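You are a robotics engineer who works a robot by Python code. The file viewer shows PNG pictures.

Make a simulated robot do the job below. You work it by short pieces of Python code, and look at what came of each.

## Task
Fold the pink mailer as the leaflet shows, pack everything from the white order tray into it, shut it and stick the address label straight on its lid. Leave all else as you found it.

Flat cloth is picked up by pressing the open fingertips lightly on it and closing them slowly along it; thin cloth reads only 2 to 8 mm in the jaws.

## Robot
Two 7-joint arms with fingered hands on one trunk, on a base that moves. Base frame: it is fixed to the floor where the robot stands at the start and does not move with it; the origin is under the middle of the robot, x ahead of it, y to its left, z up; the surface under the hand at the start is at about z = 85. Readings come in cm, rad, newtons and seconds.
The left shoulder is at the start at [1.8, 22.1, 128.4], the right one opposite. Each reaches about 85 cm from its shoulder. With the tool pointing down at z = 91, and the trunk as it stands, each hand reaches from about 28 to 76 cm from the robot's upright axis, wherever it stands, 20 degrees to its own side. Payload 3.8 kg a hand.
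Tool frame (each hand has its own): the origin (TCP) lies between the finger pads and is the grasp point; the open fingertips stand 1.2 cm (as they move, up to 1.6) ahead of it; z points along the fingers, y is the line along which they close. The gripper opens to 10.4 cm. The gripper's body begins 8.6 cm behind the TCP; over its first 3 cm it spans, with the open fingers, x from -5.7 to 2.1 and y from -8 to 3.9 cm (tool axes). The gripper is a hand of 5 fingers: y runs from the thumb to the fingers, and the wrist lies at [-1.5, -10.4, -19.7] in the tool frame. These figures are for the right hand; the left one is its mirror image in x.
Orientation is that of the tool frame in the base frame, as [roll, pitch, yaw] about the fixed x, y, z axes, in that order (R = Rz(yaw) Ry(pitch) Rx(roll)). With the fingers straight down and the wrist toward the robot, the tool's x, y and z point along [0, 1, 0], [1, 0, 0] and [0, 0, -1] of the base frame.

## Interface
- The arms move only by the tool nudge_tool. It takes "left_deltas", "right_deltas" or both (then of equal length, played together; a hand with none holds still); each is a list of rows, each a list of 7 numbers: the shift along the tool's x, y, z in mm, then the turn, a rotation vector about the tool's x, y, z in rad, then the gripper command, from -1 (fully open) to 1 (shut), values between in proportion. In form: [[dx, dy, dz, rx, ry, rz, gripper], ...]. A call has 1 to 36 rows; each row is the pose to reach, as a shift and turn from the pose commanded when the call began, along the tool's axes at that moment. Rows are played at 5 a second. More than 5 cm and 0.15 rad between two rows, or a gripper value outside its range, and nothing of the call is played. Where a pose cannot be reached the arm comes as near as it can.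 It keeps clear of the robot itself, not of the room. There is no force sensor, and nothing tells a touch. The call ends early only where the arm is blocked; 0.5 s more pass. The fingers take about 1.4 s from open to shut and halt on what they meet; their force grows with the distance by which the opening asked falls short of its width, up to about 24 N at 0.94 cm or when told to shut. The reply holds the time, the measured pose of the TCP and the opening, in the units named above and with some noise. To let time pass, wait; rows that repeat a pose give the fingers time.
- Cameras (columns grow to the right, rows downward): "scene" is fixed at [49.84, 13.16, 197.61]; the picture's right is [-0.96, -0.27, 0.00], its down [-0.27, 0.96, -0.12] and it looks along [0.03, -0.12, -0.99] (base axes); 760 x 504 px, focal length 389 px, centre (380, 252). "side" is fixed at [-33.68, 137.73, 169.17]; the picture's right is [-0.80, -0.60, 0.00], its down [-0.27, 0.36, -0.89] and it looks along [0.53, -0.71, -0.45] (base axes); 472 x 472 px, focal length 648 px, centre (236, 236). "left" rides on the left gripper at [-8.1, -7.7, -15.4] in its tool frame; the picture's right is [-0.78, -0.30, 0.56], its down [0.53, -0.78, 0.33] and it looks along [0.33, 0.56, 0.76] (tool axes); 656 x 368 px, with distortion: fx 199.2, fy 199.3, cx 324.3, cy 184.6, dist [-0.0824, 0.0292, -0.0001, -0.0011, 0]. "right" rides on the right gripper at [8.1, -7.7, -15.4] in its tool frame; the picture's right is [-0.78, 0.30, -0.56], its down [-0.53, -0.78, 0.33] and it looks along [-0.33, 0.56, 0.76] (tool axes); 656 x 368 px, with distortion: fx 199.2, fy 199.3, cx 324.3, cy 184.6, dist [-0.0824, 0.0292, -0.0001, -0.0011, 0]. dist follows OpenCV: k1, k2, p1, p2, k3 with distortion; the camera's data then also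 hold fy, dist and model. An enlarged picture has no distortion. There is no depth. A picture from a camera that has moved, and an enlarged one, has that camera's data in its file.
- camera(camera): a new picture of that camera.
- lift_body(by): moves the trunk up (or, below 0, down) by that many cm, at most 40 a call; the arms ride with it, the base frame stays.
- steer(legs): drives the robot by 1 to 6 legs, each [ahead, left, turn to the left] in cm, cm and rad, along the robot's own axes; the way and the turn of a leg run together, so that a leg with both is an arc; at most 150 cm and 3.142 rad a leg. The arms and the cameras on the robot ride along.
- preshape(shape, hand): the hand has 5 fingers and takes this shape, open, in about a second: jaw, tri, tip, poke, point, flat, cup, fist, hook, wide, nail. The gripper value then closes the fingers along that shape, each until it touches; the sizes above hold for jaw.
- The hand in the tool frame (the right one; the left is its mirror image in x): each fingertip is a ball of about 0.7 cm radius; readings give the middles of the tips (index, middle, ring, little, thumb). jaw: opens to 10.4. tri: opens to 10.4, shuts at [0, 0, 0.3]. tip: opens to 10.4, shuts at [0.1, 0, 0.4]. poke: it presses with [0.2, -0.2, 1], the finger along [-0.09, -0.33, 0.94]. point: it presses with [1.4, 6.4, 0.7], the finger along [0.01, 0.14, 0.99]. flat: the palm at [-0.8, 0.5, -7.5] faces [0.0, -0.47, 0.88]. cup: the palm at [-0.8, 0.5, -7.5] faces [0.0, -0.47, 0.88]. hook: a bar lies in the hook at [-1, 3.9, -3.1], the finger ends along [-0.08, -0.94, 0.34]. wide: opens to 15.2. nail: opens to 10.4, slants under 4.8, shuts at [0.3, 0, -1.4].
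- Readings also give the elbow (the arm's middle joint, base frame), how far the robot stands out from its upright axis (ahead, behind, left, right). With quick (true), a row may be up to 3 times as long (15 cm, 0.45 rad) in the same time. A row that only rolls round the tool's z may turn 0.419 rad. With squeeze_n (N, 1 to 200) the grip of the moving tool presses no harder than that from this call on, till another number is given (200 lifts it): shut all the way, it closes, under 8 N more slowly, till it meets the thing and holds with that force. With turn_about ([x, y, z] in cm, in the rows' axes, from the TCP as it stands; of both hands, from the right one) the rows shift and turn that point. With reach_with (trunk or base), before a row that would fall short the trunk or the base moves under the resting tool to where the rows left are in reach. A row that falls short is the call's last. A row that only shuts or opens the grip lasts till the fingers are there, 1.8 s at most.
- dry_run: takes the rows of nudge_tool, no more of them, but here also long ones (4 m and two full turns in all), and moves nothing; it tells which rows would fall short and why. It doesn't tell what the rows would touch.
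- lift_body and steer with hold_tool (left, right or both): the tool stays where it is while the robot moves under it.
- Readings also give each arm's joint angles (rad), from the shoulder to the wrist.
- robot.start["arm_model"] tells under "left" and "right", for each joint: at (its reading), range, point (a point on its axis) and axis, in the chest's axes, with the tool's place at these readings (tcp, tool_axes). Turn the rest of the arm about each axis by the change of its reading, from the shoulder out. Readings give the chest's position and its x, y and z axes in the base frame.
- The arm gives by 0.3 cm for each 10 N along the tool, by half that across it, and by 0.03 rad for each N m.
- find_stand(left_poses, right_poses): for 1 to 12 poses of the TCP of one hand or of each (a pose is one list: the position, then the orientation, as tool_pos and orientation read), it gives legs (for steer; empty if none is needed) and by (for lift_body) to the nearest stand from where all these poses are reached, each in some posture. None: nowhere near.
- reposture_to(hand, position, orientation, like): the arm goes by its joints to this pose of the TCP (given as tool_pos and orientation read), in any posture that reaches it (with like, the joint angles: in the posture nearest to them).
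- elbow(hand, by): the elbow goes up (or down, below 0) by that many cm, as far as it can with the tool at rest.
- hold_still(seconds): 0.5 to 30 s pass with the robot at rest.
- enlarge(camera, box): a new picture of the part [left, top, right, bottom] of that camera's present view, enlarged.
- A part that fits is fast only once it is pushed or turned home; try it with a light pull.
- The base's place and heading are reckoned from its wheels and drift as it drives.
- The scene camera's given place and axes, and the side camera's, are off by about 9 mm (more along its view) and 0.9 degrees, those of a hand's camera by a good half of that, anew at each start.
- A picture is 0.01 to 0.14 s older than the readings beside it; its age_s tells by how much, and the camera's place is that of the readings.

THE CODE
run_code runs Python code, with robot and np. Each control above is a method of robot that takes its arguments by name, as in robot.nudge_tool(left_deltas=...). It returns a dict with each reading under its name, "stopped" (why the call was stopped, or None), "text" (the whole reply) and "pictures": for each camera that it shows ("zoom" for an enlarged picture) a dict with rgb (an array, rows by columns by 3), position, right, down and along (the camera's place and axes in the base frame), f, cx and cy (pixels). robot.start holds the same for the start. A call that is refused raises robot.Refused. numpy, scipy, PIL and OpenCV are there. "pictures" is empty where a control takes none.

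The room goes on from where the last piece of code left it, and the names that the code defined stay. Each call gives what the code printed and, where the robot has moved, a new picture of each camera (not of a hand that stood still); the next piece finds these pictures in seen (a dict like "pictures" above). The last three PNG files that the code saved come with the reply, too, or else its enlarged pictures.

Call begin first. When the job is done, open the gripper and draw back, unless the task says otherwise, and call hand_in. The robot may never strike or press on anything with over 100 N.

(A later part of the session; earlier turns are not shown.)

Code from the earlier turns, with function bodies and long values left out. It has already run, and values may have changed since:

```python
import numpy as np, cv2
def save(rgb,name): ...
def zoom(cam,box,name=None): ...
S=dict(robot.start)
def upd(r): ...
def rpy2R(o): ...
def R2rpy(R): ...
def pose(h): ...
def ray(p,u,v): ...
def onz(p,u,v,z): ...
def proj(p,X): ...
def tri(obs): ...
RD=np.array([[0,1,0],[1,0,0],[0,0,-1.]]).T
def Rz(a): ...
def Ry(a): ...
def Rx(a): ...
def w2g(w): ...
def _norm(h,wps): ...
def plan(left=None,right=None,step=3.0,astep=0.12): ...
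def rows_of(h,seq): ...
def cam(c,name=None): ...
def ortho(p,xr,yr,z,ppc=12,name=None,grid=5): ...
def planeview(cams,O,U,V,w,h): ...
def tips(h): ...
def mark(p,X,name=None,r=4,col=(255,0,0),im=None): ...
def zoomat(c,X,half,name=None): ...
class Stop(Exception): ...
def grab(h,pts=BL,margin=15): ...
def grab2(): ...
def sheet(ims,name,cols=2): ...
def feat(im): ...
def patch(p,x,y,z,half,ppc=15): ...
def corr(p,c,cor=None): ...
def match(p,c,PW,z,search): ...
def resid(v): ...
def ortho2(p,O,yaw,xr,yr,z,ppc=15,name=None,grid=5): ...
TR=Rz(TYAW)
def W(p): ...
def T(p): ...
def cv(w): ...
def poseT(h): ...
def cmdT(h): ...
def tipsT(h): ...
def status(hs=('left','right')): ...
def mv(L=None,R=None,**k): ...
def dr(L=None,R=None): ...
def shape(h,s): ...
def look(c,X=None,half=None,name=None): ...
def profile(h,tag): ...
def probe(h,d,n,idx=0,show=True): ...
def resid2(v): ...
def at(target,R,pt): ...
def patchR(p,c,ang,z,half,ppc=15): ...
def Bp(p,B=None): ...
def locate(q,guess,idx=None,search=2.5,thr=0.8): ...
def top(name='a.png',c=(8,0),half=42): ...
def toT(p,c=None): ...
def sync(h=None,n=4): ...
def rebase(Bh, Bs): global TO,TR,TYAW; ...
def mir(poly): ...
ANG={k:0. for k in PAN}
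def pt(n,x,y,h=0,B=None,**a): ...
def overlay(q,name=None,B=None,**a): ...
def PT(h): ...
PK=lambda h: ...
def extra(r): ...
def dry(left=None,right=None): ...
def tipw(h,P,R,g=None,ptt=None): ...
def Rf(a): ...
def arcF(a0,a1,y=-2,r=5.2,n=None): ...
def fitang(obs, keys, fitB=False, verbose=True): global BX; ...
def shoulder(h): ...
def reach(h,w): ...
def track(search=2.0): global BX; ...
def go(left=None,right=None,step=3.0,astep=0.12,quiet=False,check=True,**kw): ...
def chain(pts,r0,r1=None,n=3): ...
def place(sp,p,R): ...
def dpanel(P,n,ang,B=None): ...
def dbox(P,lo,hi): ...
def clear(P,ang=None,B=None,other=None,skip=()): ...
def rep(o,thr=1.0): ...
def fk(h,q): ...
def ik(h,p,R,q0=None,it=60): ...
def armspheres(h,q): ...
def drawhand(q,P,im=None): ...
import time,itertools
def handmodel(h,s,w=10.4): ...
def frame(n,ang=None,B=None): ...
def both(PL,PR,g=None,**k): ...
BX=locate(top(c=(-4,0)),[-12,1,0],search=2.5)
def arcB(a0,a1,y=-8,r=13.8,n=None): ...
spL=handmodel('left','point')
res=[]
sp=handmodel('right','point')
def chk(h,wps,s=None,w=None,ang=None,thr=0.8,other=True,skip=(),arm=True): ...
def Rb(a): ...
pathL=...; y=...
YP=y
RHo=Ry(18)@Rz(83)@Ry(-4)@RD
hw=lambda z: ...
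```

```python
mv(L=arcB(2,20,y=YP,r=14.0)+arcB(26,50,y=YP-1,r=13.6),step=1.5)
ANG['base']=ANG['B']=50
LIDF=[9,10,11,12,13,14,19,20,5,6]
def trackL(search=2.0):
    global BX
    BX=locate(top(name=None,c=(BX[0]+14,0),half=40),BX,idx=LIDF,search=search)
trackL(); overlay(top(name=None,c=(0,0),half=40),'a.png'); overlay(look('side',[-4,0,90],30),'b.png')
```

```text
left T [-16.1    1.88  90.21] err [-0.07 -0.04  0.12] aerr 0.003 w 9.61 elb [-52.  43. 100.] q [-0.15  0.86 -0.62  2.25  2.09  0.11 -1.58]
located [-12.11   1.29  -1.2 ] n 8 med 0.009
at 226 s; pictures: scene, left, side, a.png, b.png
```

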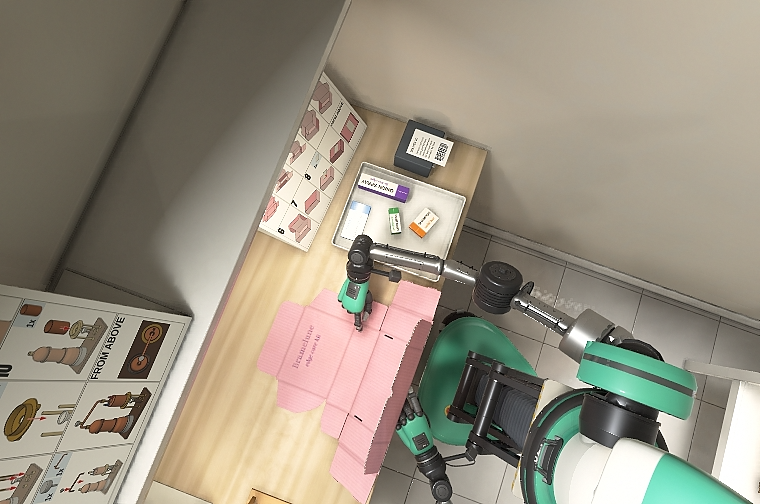

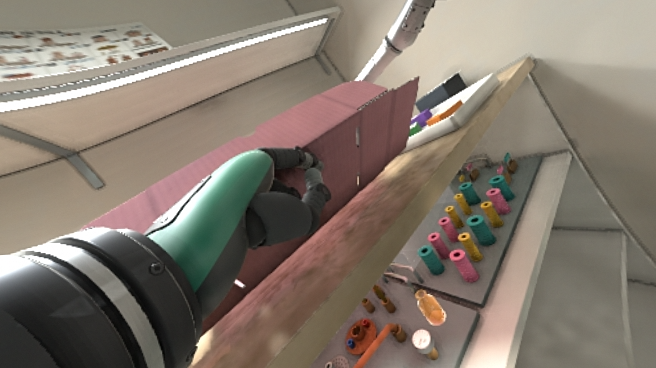

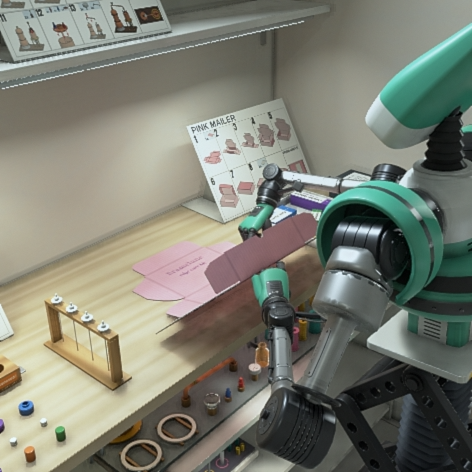

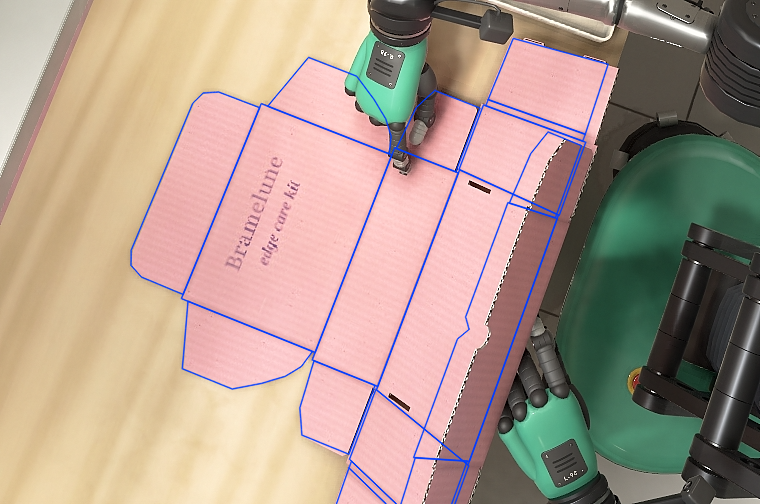

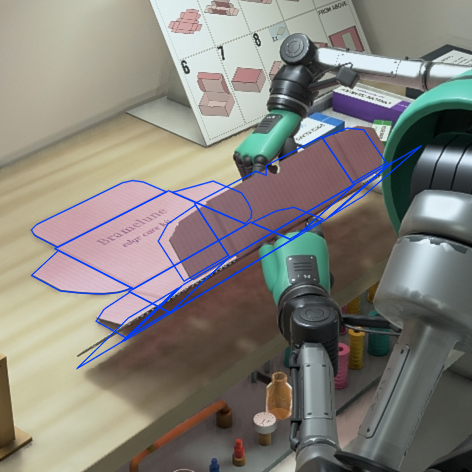

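```python
mv(R=hw(85.1) if 0 else (cmdT('right')[0]+[0,0,-0.25],None)); print(tipsT('right')[0],S['right_fingertips'][0])
mv(L=arcB(55,55,y=-5,r=13.4,n=1)+arcB(60,60,y=-7,r=13.4,n=1)+arcB(66,80,y=-9,r=13.4),step=1.5); trackL()
mv(L=arcB(85,100,y=-9,r=13.4),step=1.5); trackL()
ANG['base']=ANG['B']=100
overlay(top(name=None,c=(0,0),half=40),'a.png'); overlay(look('side',[0,0,90],30),'b.png'); overlay(look('right'),'c.png')
```

```text
right T [  1.26 -15.47  85.17] err [0.13 0.15 0.79] aerr 0.041 w 9.58 elb [-25. -29. 107.] q [ 1.08  0.31 -0.71  0.65  1.52 -1.58 -1.25]
[ 0.76 -9.07 86.06] [1.46, 6.31, 0.0]
left T [-10.42  -3.3   94.07] err [-0.08  0.01  0.  ] aerr 0.009 w 0.0 elb [-34.  43. 108.] q [ 0.91  0.92 -1.42  2.22  2.88  0.54 -1.84]
located [-12.11   1.29  -1.2 ] n 8 med 0.0
left T [-6.1  -2.99 95.16] err [-0.07  0.08  0.13] aerr 0.005 w 0.0 elb [-26.  39. 124.] q [ 1.85  0.71 -2.24  2.11  2.85  0.57 -1.16]
located [-12.11   1.27  -1.19] n 6 med 0.0
at 231 s; pictures: scene, right, left, side, a.png, b.png, c.png
```

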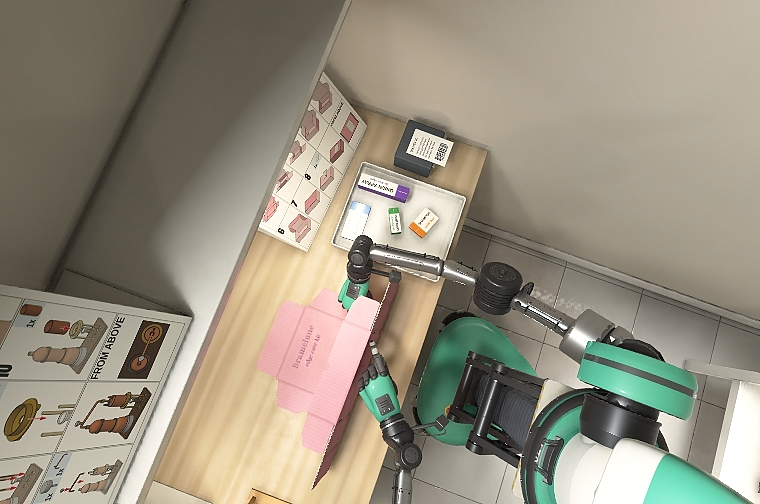

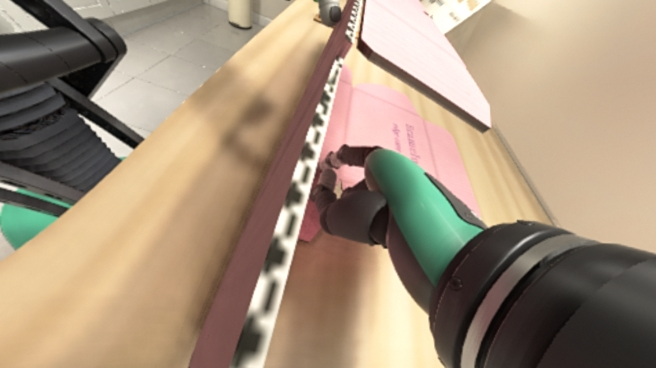

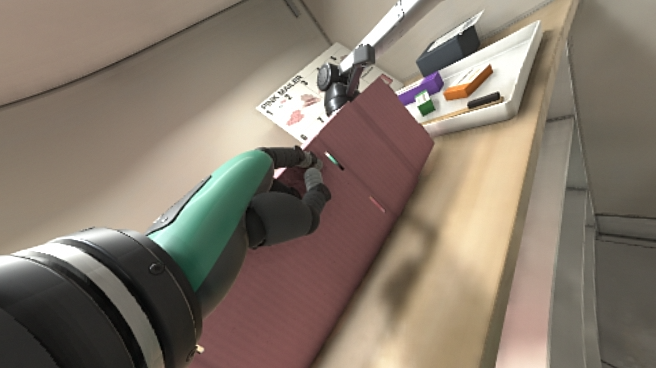

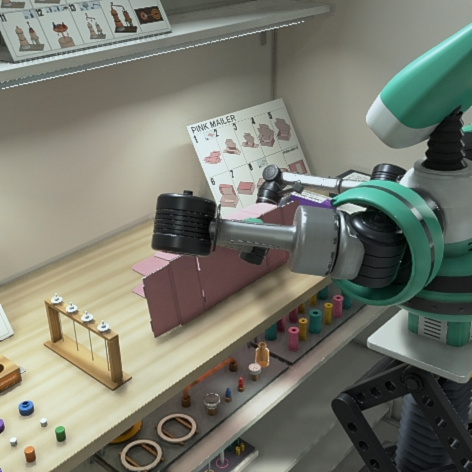

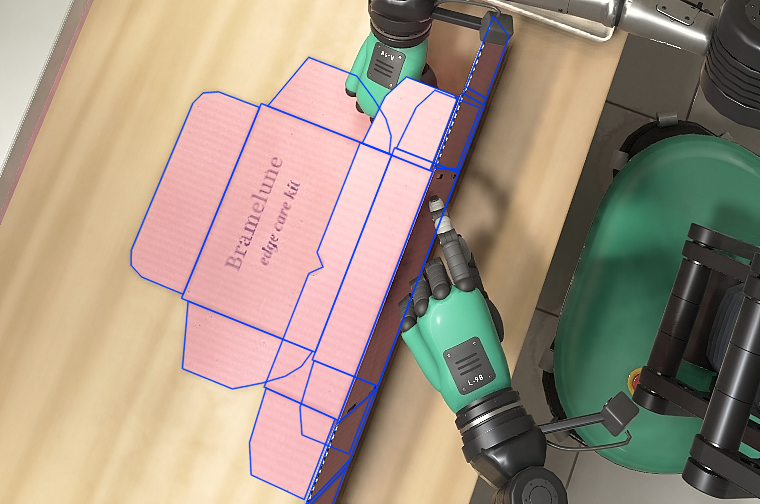

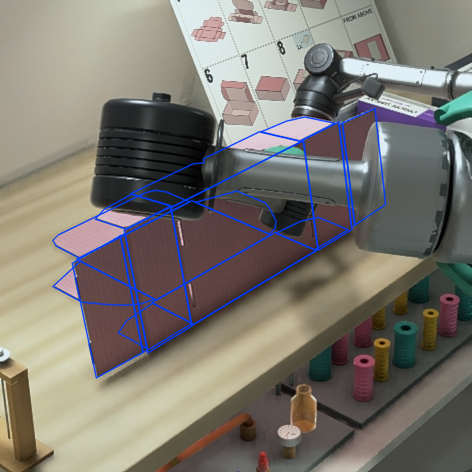

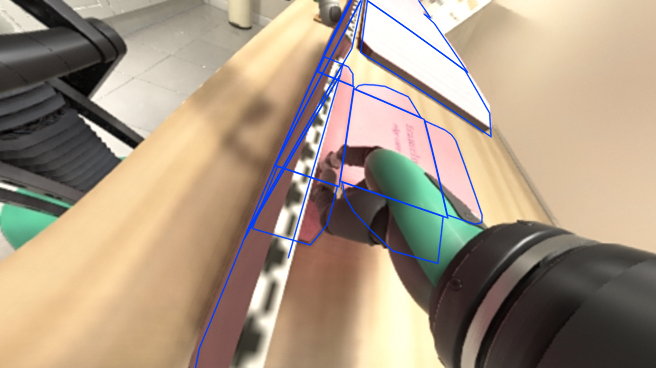

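```python
PH=place(handmodel('right','point'),*poseT('right')); PHA=np.r_[armspheres('right',S['right_joint angles']),PH]
for a in(100,105,110,115,120,125,130,135):
    w=arcB(a,a,y=-9,r=11)[0]; A_={'base':a,'B':a}
    print(a,reach('left',w),'L',rep(clear(place(spL,w[0],w[1]),A_,other=PH),0.6),'R',rep(clear(PHA,A_,skip=('B','table')),0.5))
for sr in(-10,-20,-30): print(sr,rep(clear(PHA,{'base':133,'B':133,'SR':sr},skip=('B','table')),0.5))
print(len(PH),[(i-len(PH),PH[i].round(1)) for i in range(23,30)])
dr(L=arcB(105,135,y=-9,r=12))
```

```text
100 [36.8] L {'base': (-0.0, -5)} R {}
105 [37.6] L {'base': (-0.01, -5)} R {}
110 [38.4] L {'base': (-0.02, -5)} R {}
115 [39.3] L {'base': (-0.02, -5)} R {}
120 [40.2] L {'base': (-0.03, -5)} R {'IR': (0.26, -51)}
125 [41.2] L {'base': (-0.03, -5)} R {'SR': (0.08, -56), 'TR': (-0.11, -55), 'IR': (-0.79, -52)}
130 [42.2] L {'base': (-0.04, -5)} R {'FR': (0.2, -74), 'SR': (-1.0, -56), 'TR': (-1.23, -55), 'IR': (-1.8, -52)}
135 [43.2] L {'base': (-0.04, -5)} R {'FR': (-0.21, -74), 'SR': (-1.35, -58), 'TR': (-1.27, -13), 'IR': (-1.67, -52)}
-10 {'FR': (-0.06, -74), 'SR': (-0.51, -58), 'TR': (-0.51, -55), 'IR': (-0.8, -52)}
-20 {'FR': (-0.06, -74), 'SR': (0.06, -58)}
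-30 {'FR': (-0.06, -74), 'IR': (-0.09, -48)}
76 [(-53, array([  3.8, -22.1,  96. ,   1.3])), (-52, array([  5.7, -23.5,  96.9,   2.8])), (-51, array([  6.3, -25.2,  99.2,   3.6])), (-50, array([  7. , -27.9, 102.6,   4.6])), (-49, array([ -3.2, -24.6, 102.7,   2.2])), (-48, array([  0.1, -25. , 101.2,   1. ])), (-47, array([  3.3, -13.6,  92.8,   0.9]))]
6 rows: ['every row is in reach']
at 231 s; pictures: scene, side
```

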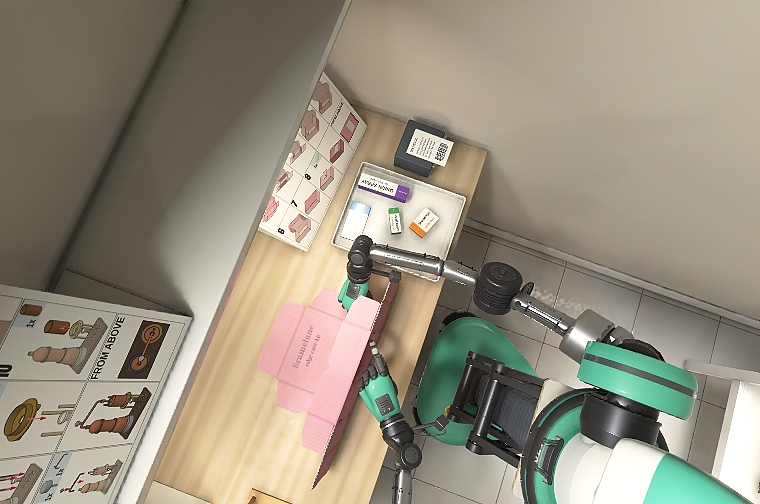

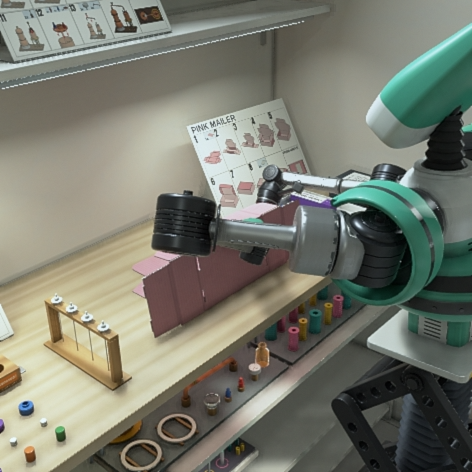

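```python
mv(L=arcB(105,124,y=-9,r=12.5),step=1.0); trackL(); status(['right'])
ANG['base']=ANG['B']=124; a=overlay(top(name=None,c=(2,-4),half=34))
mv(L=arcB(128,133,y=-9,r=12.5),step=0.7); trackL(); status(['right'])
ANG['base']=ANG['B']=133; b=overlay(top(name=None,c=(2,-4),half=34)); sheet([a,b],'a.png'); overlay(look('side',[0,0,90],30),'b.png')
```

```text
left T [-1.73 -2.79 93.55] err [-0.15  0.04  0.06] aerr 0.005 w 9.6 elb [-24.  30. 132.] q [ 2.12  0.37 -2.53  1.89  2.84  0.41 -0.71]
located [-12.11   1.27  -1.17] n 6 med 0.0
right T [  1.21 -15.57  84.96] err [0.07 0.04 0.58] aerr 0.035 w 0.0 elb [-25. -30. 108.] q [ 1.09  0.32 -0.76  0.64  1.55 -1.57 -1.25]
left T [-0.25 -2.67 92.96] err [-0.19  0.09  0.21] aerr 0.015 w 0.01 elb [-23.  29. 132.] q [ 2.12  0.32 -2.54  1.81  2.86  0.32 -0.69]
located [-11.82   1.58  -2.52] n 6 med 0.0
right T [  1.22 -15.54  84.94] err [0.08 0.07 0.56] aerr 0.036 w 0.0 elb [-25. -30. 108.] q [ 1.1   0.31 -0.76  0.63  1.55 -1.57 -1.25]
at 235 s; pictures: scene, right, left, side, a.png, b.png
```

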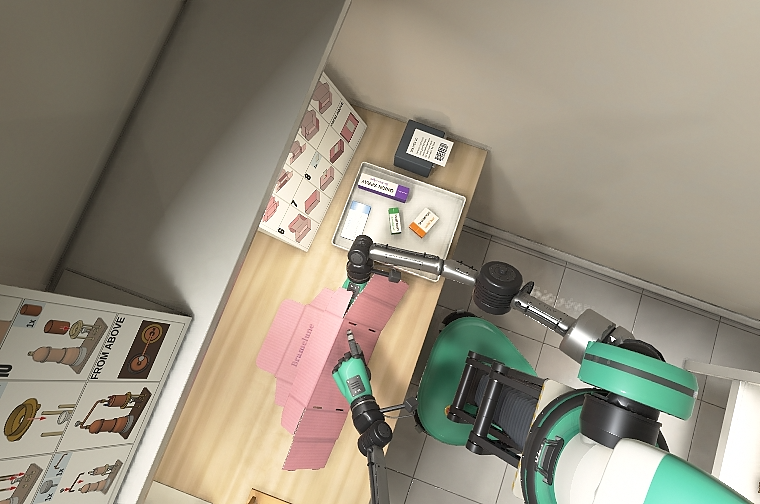

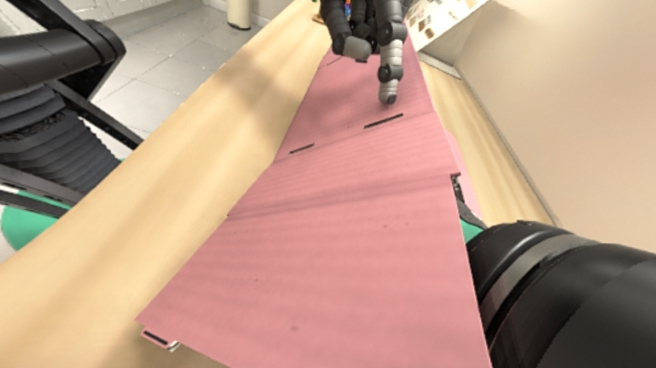

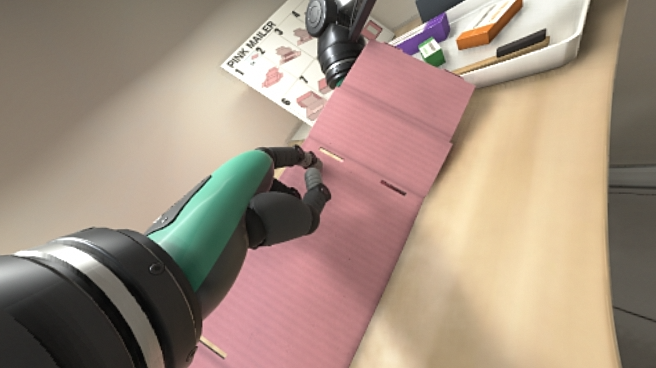

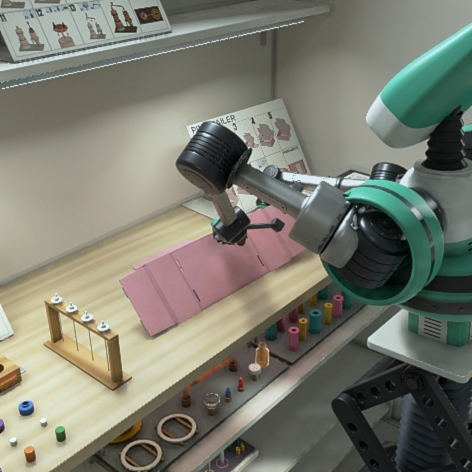

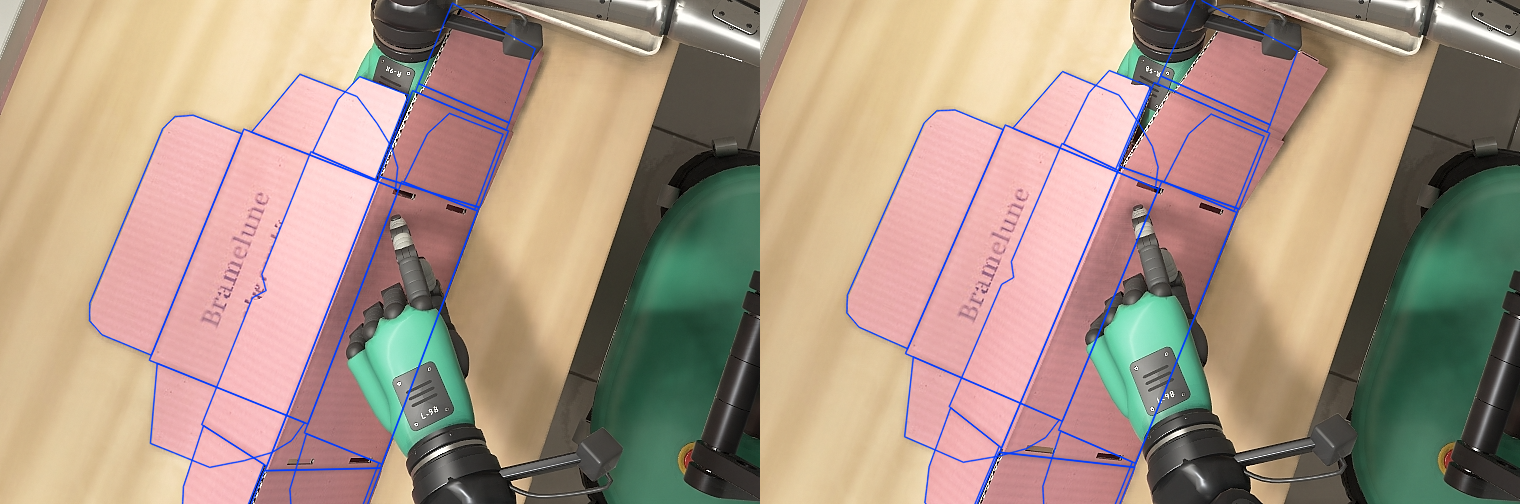

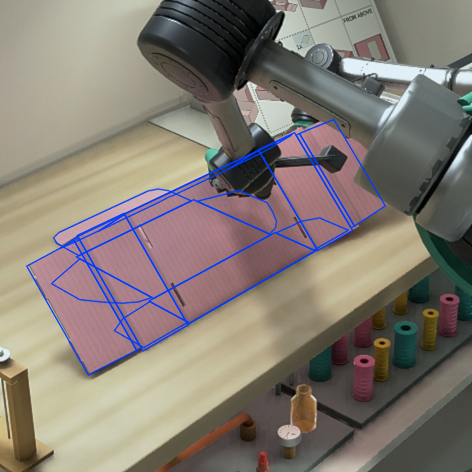

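```python
mv(L=arcB(135,137,y=-9,r=12.5),step=0.7); trackL(); upd(robot.hold_still(seconds=1))
mv(L=arcB(133,72,y=-8,r=12.5),step=1.2); upd(robot.hold_still(seconds=1)); trackL()
ANG['base']=ANG['B']=88
qt=top(name=None,c=(0,0),half=40); overlay(qt,'a.png'); qs=look('side',[0,0,90],30); overlay(qs,'b.png')
```

```text
left T [ 0.52 -2.76 92.63] err [-0.11  0.04  0.28] aerr 0.030 w 9.59 elb [-23.  29. 131.] q [ 2.1   0.31 -2.54  1.76  2.85  0.27 -0.68]
located [-11.5    1.99  -4.11] n 6 med 0.0
left T [-11.6   -1.64  92.53] err [-0.11  0.21  0.11] aerr 0.005 w 0.02 elb [-28.  41. 119.] q [ 1.64  0.82 -2.28  2.23  2.39  0.79 -1.  ]
located [-11.54   1.92  -3.96] n 6 med 0.0
at 242 s; pictures: scene, right, left, side, a.png, b.png
```

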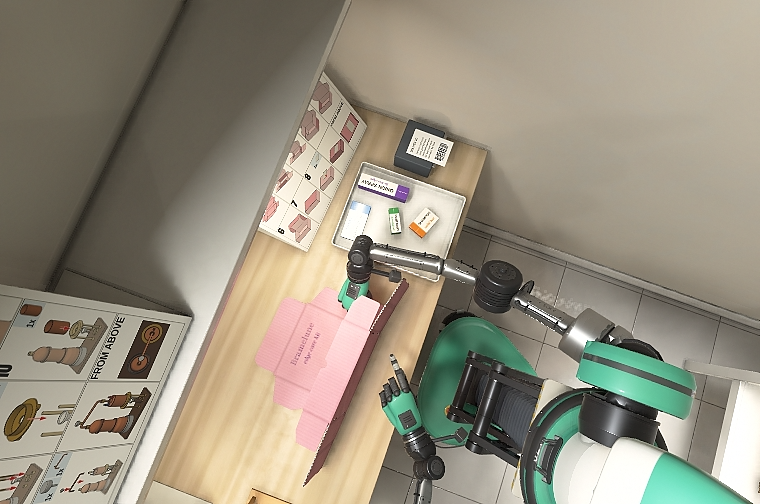

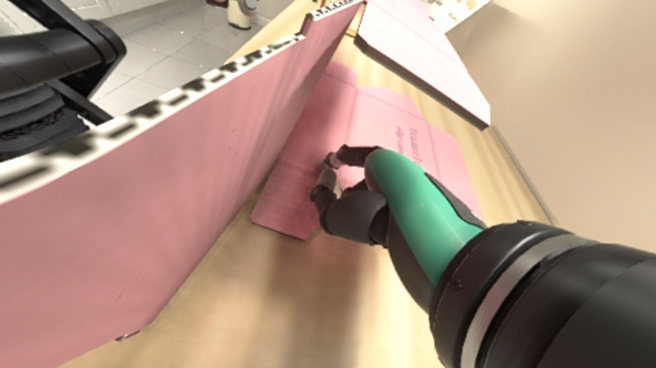

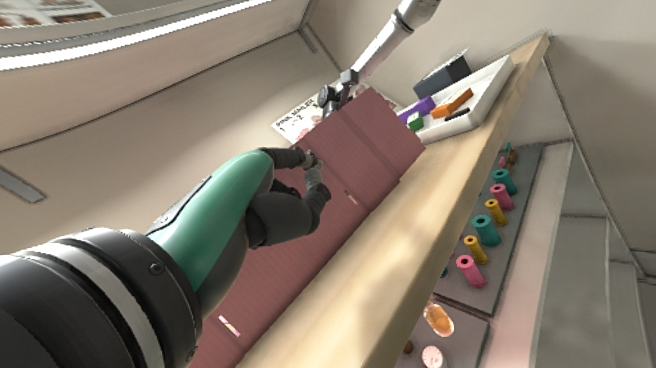

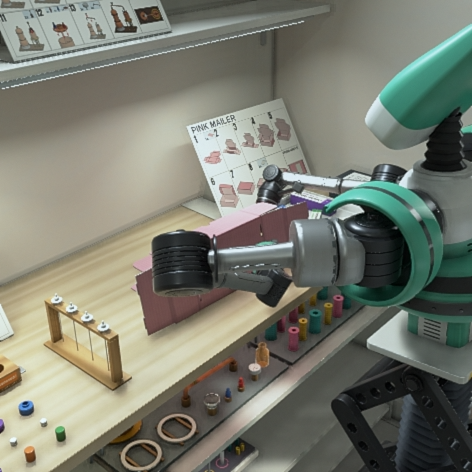

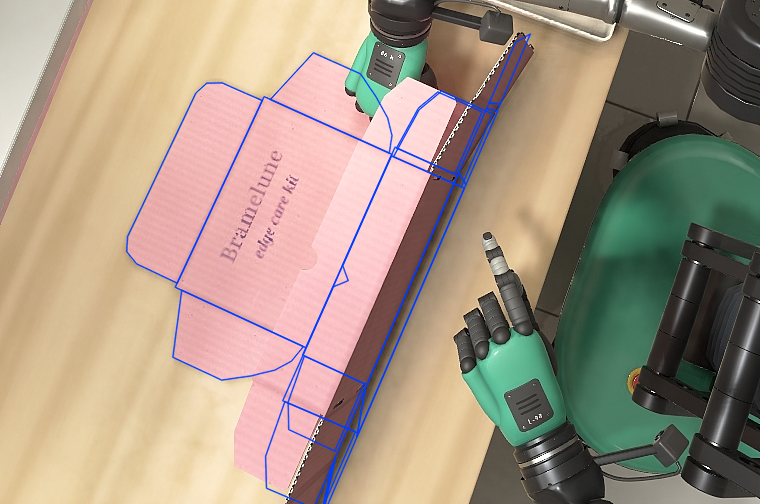

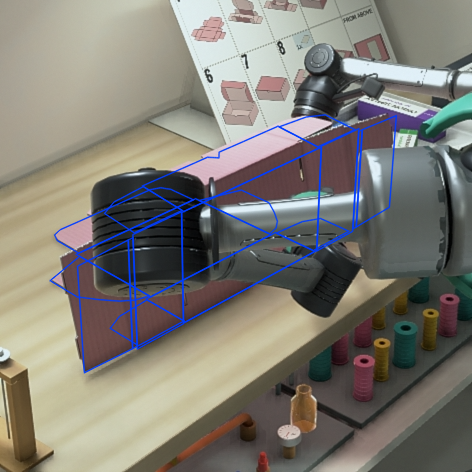

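```python
ANG['base']=ANG['B']=98; ANG['SR']=-8
fitang([(qt,'base',-7.7,11.95,320,415),(qt,'base',-7.7,-11.95,433,176)],['base'])
ANG['B']=ANG['base']
pR=[tipw('right',[1.8,-10,87.5],RHo),tipw('right',[5,-22,92.5],RHo),tipw('right',[5,-25,104],Rz(60)@Ry(-5)@RD),tipw('right',[2,-24,110],Rz(10)@RD)]
chk('right',pR)
pL=[tipw('left',[-14,4,104],Rz(-45)@Ry(-25)@RD),tipw('left',[-4,24,114],Rz(-10)@RD)]
chk('left',pL); dr(L=pL); dr(R=pR)
```

```text
{'base': 100.6} [-11.54   1.92  -3.96] res [ 2.1  4.6 -1.2 -7.2]
right 25 steps; reach 38.2 65.3 {'B': (0.26, -5, 0), 'BR': (0.65, -5, 0), 'table': (0.51, -5, 0)}
left 20 steps; reach 22.0 33.3 {}
5 rows: ['left hand would fall short: row 2, 3, 4, 5 (row 2: joint 4, 5 at its end (1 is at the shoulder); short by 5.5 cm and 0.105 rad; another posture of the arm reaches the last pose; with reach_with the robot looks for a place from which the rows are in reach)']
8 rows: ['right hand would fall short: row 2, 3 (row 2: the arm is stretched; short by 1.1 cm and 0.0 rad; another posture of the arm reaches the last pose; with reach_with the robot looks for a place from which the rows are in reach)']
at 242 s; pictures: scene, side
```

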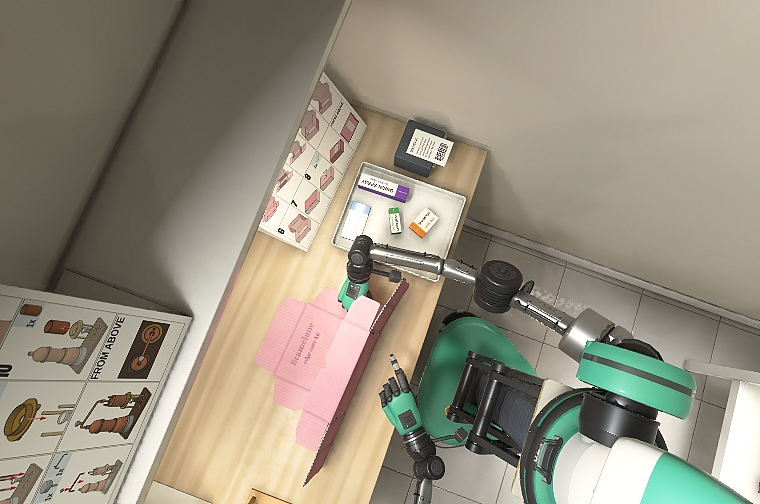

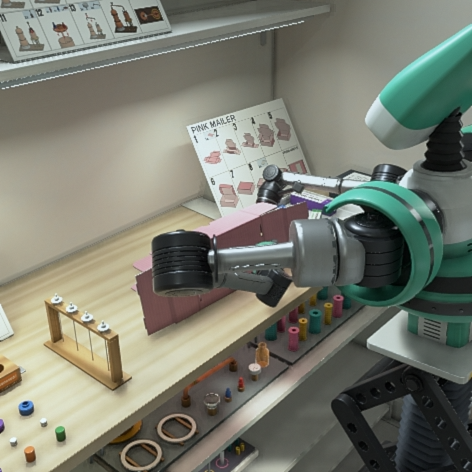

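```python
pR=[tipw('right',[1.6,-10,87.3],Ry(16)@Rz(80)@Ry(-4)@RD),tipw('right',[5,-15,89.5],Ry(12)@Rz(66)@Ry(-4)@RD),tipw('right',[8,-22,94],Ry(8)@Rz(52)@Ry(-4)@RD),tipw('right',[9,-24,108],Rz(40)@RD),tipw('right',[10,-24,112],Rz(10)@RD)]
w=chk('right',pR); r=dr(R=pR)
if 'every' in r['text'] and min(v_[0] for v_ in w.values())>0:
    mv(R=pR,step=2)
    r=upd(robot.steer(legs=[[-7,0,0]])); print(r['stopped'],extra(r)); sync(); status()
    trackL()
```

```text
right 24 steps; reach 46.3 59.9 {'B': (0.16, -5, 0), 'BR': (0.57, -5, 0), 'table': (0.41, -5, 0)}
8 rows: ['every row is in reach']
right T [  3.94 -26.53 111.85] err [ 0.06 -0.07 -0.03] aerr 0.006 w 9.57 elb [-31. -43. 114.] q [ 1.2   0.83 -0.63  1.67  1.03 -1.56  0.34]
None []
left T [-18.46  -1.61  92.42] err [ 0.    0.   -0.01] aerr 0.001 w 0.02 elb [-35.  41. 119.] q [ 1.64  0.82 -2.29  2.22  2.38  0.79 -1.  ]
right T [ -3.08 -26.42 111.8 ] err [ 0.01 -0.01 -0.01] aerr 0.000 w 9.57 elb [-38. -43. 114.] q [ 1.2   0.82 -0.64  1.67  1.02 -1.56  0.35]
located [-11.54   1.91  -3.95] n 6 med 0.0
at 250 s; pictures: scene, right, left, side, 485_zoom.png
```

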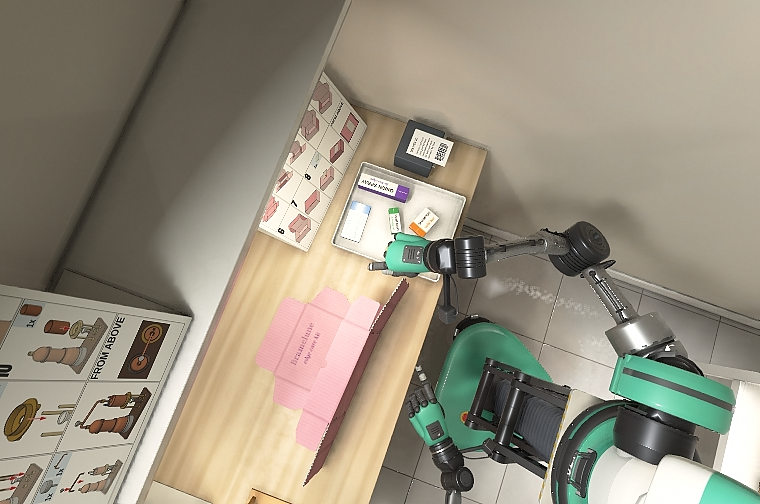

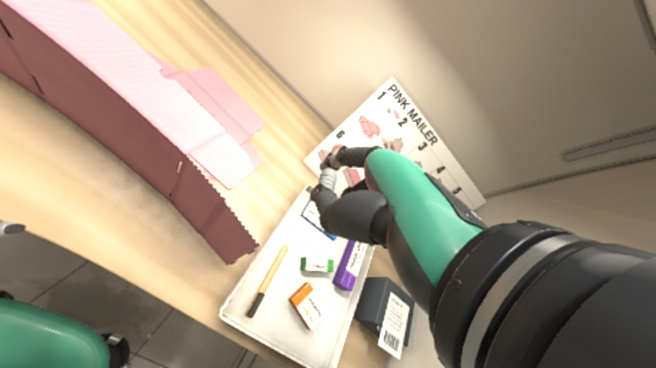

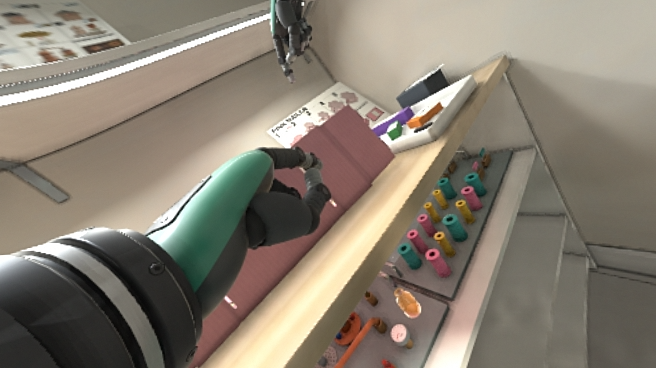

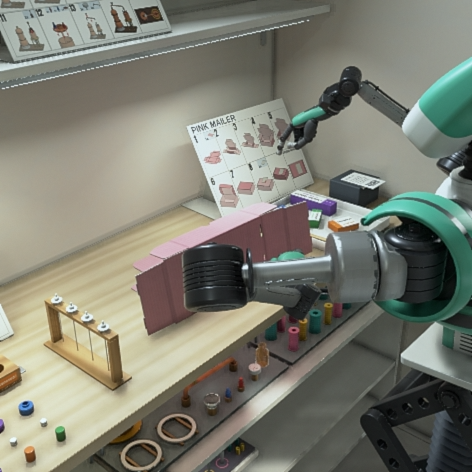

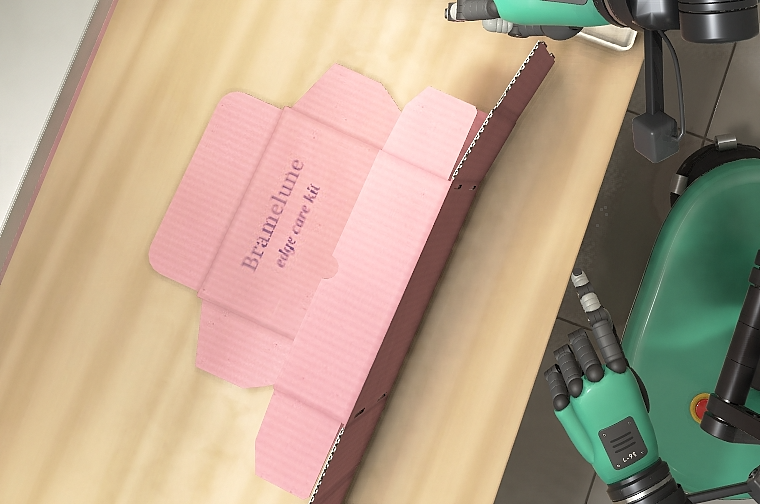

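```python
pL=[tipw('left',[-9,-4,105],Rz(-45)@Ry(-40)@RD),tipw('left',[0,10,120],Rz(-35)@Ry(-30)@RD)]
w=chk('left',pL); r=dr(L=pL)
QN={'left':[0.8,0.7,-0.55,1.85,0.65,-1.55,0.6],'right':[0.8,0.6,-0.55,1.85,0.55,-1.55,0.6]}
def repost(h,p,R,like=None):
    r=upd(robot.reposture_to(hand=h,position=[float(a) for a in W(p)],orientation=[float(a) for a in R2rpy(TR@R)],like=like or QN[h])); print(r['stopped'],extra(r)); sync(h); status([h])
if 'every' in r['text']:
    mv(L=pL); repost('left',[-4,23,114],Rz(-4)@RD)
```

```text
left 18 steps; reach 32.9 39.4 {}
5 rows: ['left hand would fall short: row 4, 5 (row 4: joint 3, 5 at its end (1 is at the shoulder); short by 2.6 cm and 0.035 rad; another posture of the arm reaches the last pose; with reach_with the robot looks for a place from which the rows are in reach)']
at 250 s; pictures: scene, side
```

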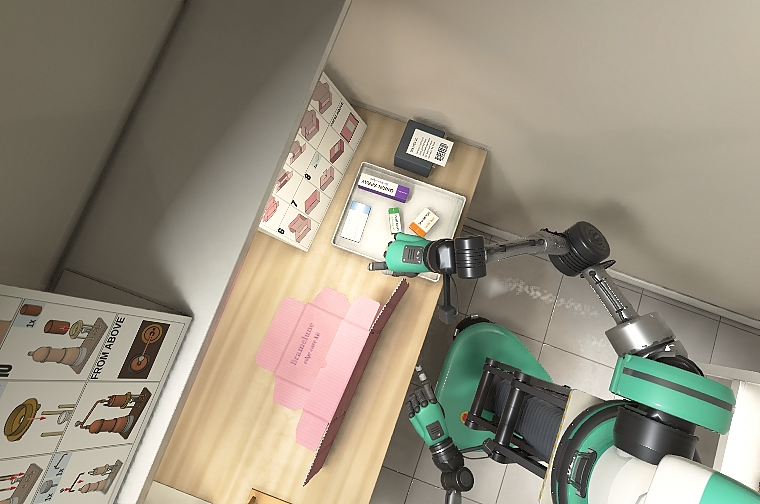

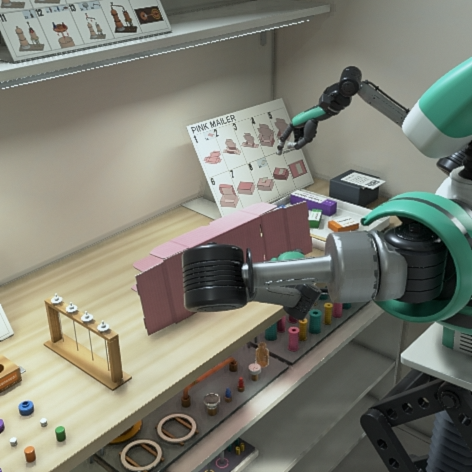

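```python
for ph in(50,60,70):
    pL=[tipw('left',[-9,-4,105],Rz(-40)@Ry(-ph+5)@RD),tipw('left',[0,10,122],Rz(-25)@Ry(-ph)@RD)]
    r=dr(L=pL)
    if 'every' in r['text']: break
w=chk('left',pL)
if 'every' in r['text'] and not w:
    mv(L=pL); repost('left',[-4,23,116],Rz(-4)@RD)
```

```text
5 rows: ['every row is in reach']
left 18 steps; reach 32.7 34.6 {}
left T [ -3.11  12.91 116.91] err [-0.   -0.04 -0.06] aerr 0.005 w 0.02 elb [-44.  46. 132.] q [ 2.54  1.03 -2.55  2.17  2.86  0.54 -0.92]
None []
left T [ -4.03  22.99 116.1 ] err [ 0.    0.02 -0.01] aerr 0.001 w 0.02 elb [-36.  42. 118.] q [ 1.4   0.87 -0.8   1.73  1.07 -1.64  0.58]
at 259 s; pictures: scene, left, side
```

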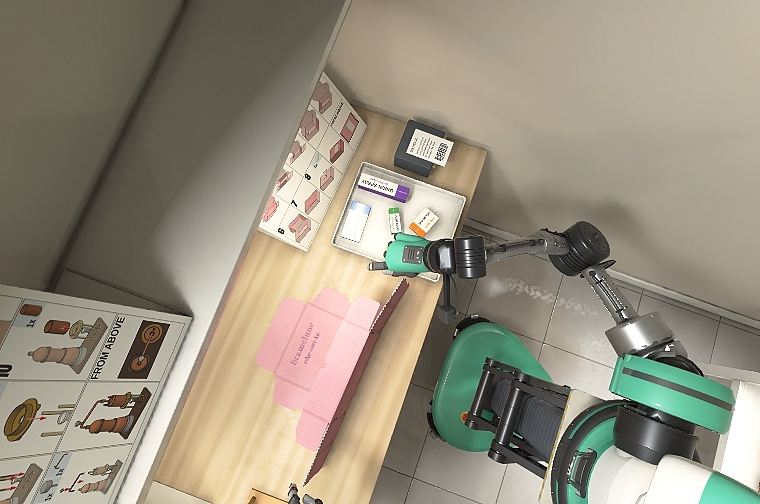

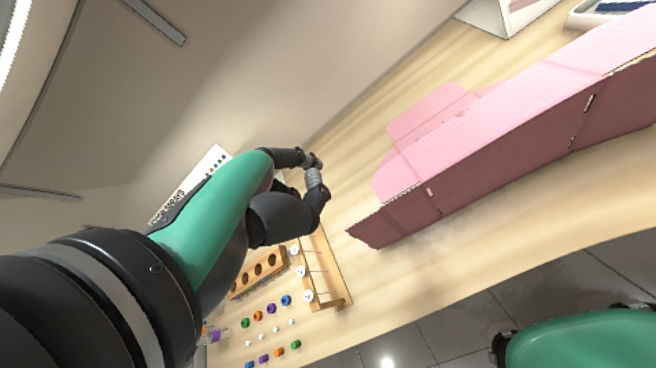

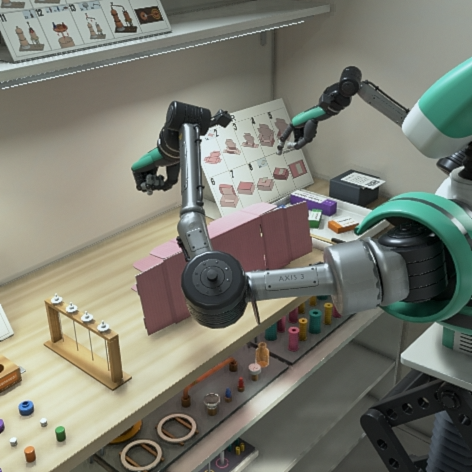

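```python
ANG['base']=ANG['B']=100
qt=top(name=None,c=(2,2),half=46); overlay(qt,'a.png')
ql=look('left',pt('IL',-4,20),14); qr=look('right',pt('IR',-4,-20),14); sheet([overlay(ql),overlay(qr)],'b.png')
```

```text
at 259 s; pictures: a.png, b.png
```

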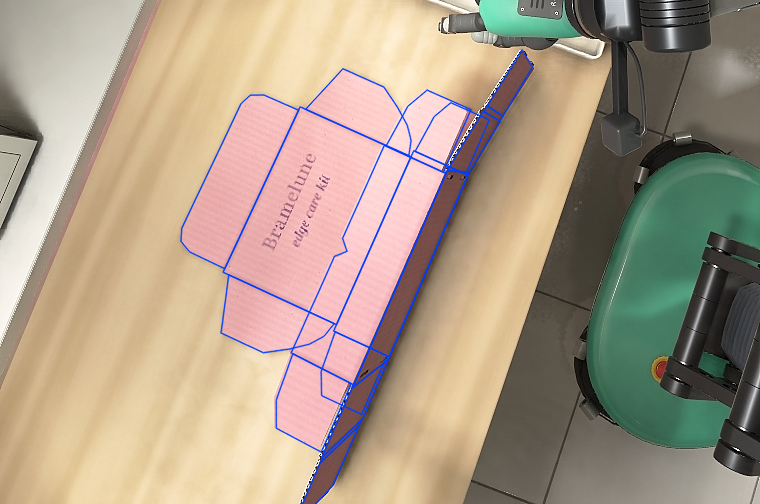

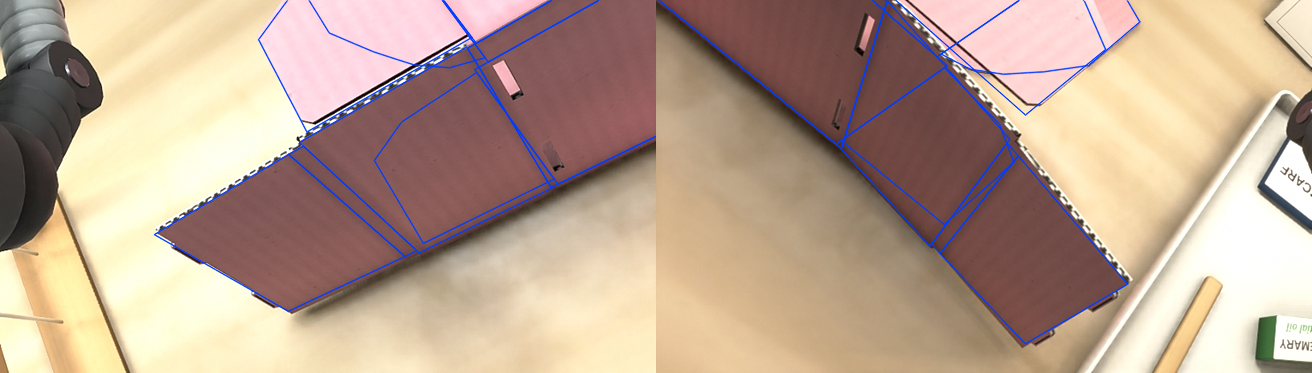

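```python
shape('left','jaw'); shape('right','jaw')
Bs=BX.copy(); Be=np.array([-12.8,1.5,0.])
def pinchS(h,a,up=0,g=None):
    t=np.clip((100-a)/70,0,1); B=Bs*(1-t)+Be*t
    n,sg=('IL',1) if h=='left' else ('IR',-1)
    sr=np.interp(a,[20,100],[-2,-8])
    P=pt(n,-5.1-up,sg*22.2,0,B,base=a,B_=0,SR=sr)
    ph=np.interp(a,[0,30,90,100],[76,58,6,-5])
    return (P,Rz(B[2]+(0 if h=='left' else sr*0.5))@Ry(-ph)@RD,g)
G4=w2g(4.5)
for h in('left','right'):
    for a in(100,80,60,40,20,10,5):
        w=pinchS(h,a); t=np.clip((100-a)/70,0,1)
        print(h,a,reach(h,w),rep(clear(place(handmodel(h,'jaw',0.3),w[0],w[1]),{'base':a,'B':a,'SR':np.interp(a,[20,100],[-2,-8])},Bs*(1-t)+Be*t,skip=('IL','IR')),0.8))
    chk(h,[pinchS(h,100,8),pinchS(h,100)],w=4.5)
AS=[92,84,76,68,60,50,40,30,20,12,7]
dr(L=[pinchS('left',100,8)]+[pinchS('left',a) for a in [100]+AS],R=[pinchS('right',100,8)]+[pinchS('right',a) for a in [100]+AS])
```

```text
left 100 [48.2] {}
left 80 [37.2] {}
left 60 [30.6] {}
left 40 [30.7] {}
left 20 [36.6] {}
left 10 [40.5] {}
left 5 [42.5] {'table': (0.19, -1)}
left 10 steps; reach 45.6 49.8 {}
right 100 [44.1] {}
right 80 [34.3] {}
right 60 [29.3] {}
right 40 [30.8] {}
right 20 [37.1] {}
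right 10 [40.9] {'table': (0.58, -1)}
right 5 [43.] {'table': (0.19, -1)}
right 9 steps; reach 44.1 45.8 {}
14 rows: ['every row is in reach']
at 261 s; pictures: scene, left, side
```

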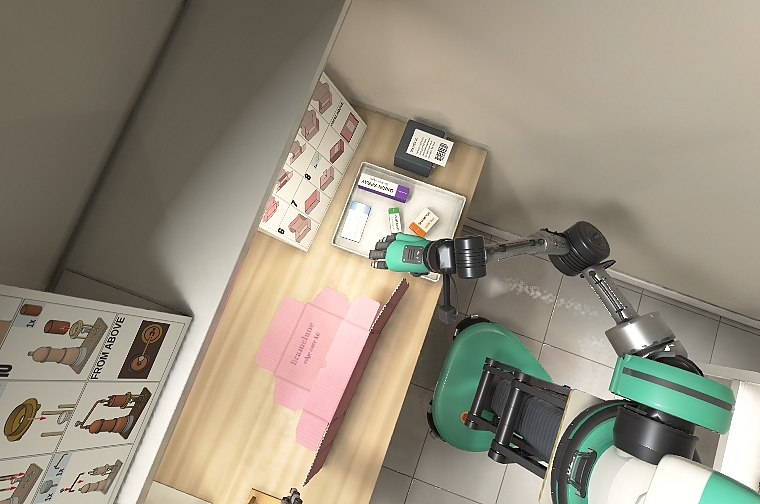

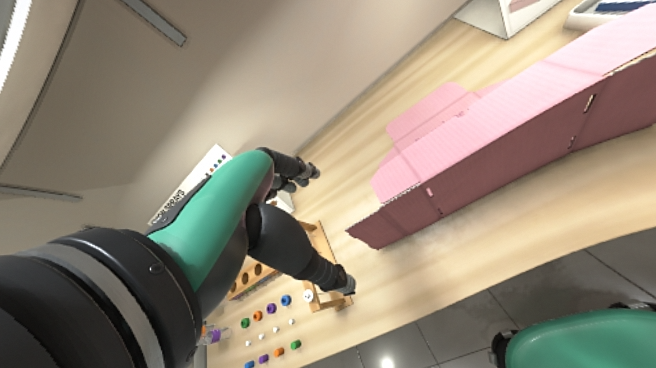

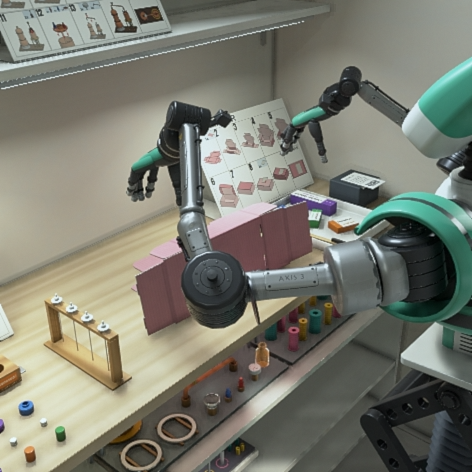

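```python
Be=np.array([-13.4,1.5,0.])
mv(L=[pinchS('left',100,8,G4),pinchS('left',100,0,G4)],R=[pinchS('right',100,8,G4),pinchS('right',100,0,G4)],step=2)
a=look('left',poseT('left')[0],9); b=look('right',poseT('right')[0],9)
mv(L=[(None,None,1.),(None,None,1.)],R=[(None,None,1.),(None,None,1.)],squeeze_n=12)
c=look('left',poseT('left')[0],9); d=look('right',poseT('right')[0],9); sheet([a,b,c,d],'a.png')
```

```text
left T [-0.11 23.34 97.48] err [ 0.   -0.02 -0.25] aerr 0.003 w 4.63 elb [-37.  42. 112.] q [ 1.12  0.83 -0.92  1.57  0.93 -1.32  0.54]
right T [ -4.49 -20.76  97.97] err [ 0.08 -0.03 -0.  ] aerr 0.005 w 4.52 elb [-38. -41. 109.] q [ 0.99  0.73 -0.8   1.77  0.71 -1.54  0.82]
left T [ 0.01 23.32 97.81] err [ 0.12 -0.05  0.08] aerr 0.004 w 0.05 elb [-37.  42. 112.] q [ 1.12  0.82 -0.92  1.57  0.93 -1.32  0.54]
right T [ -4.47 -20.73  98.  ] err [ 0.1  -0.01  0.03] aerr 0.006 w 0.01 elb [-38. -41. 109.] q [ 0.99  0.73 -0.8   1.77  0.71 -1.54  0.82]
at 267 s; pictures: scene, right, left, side, a.png
```

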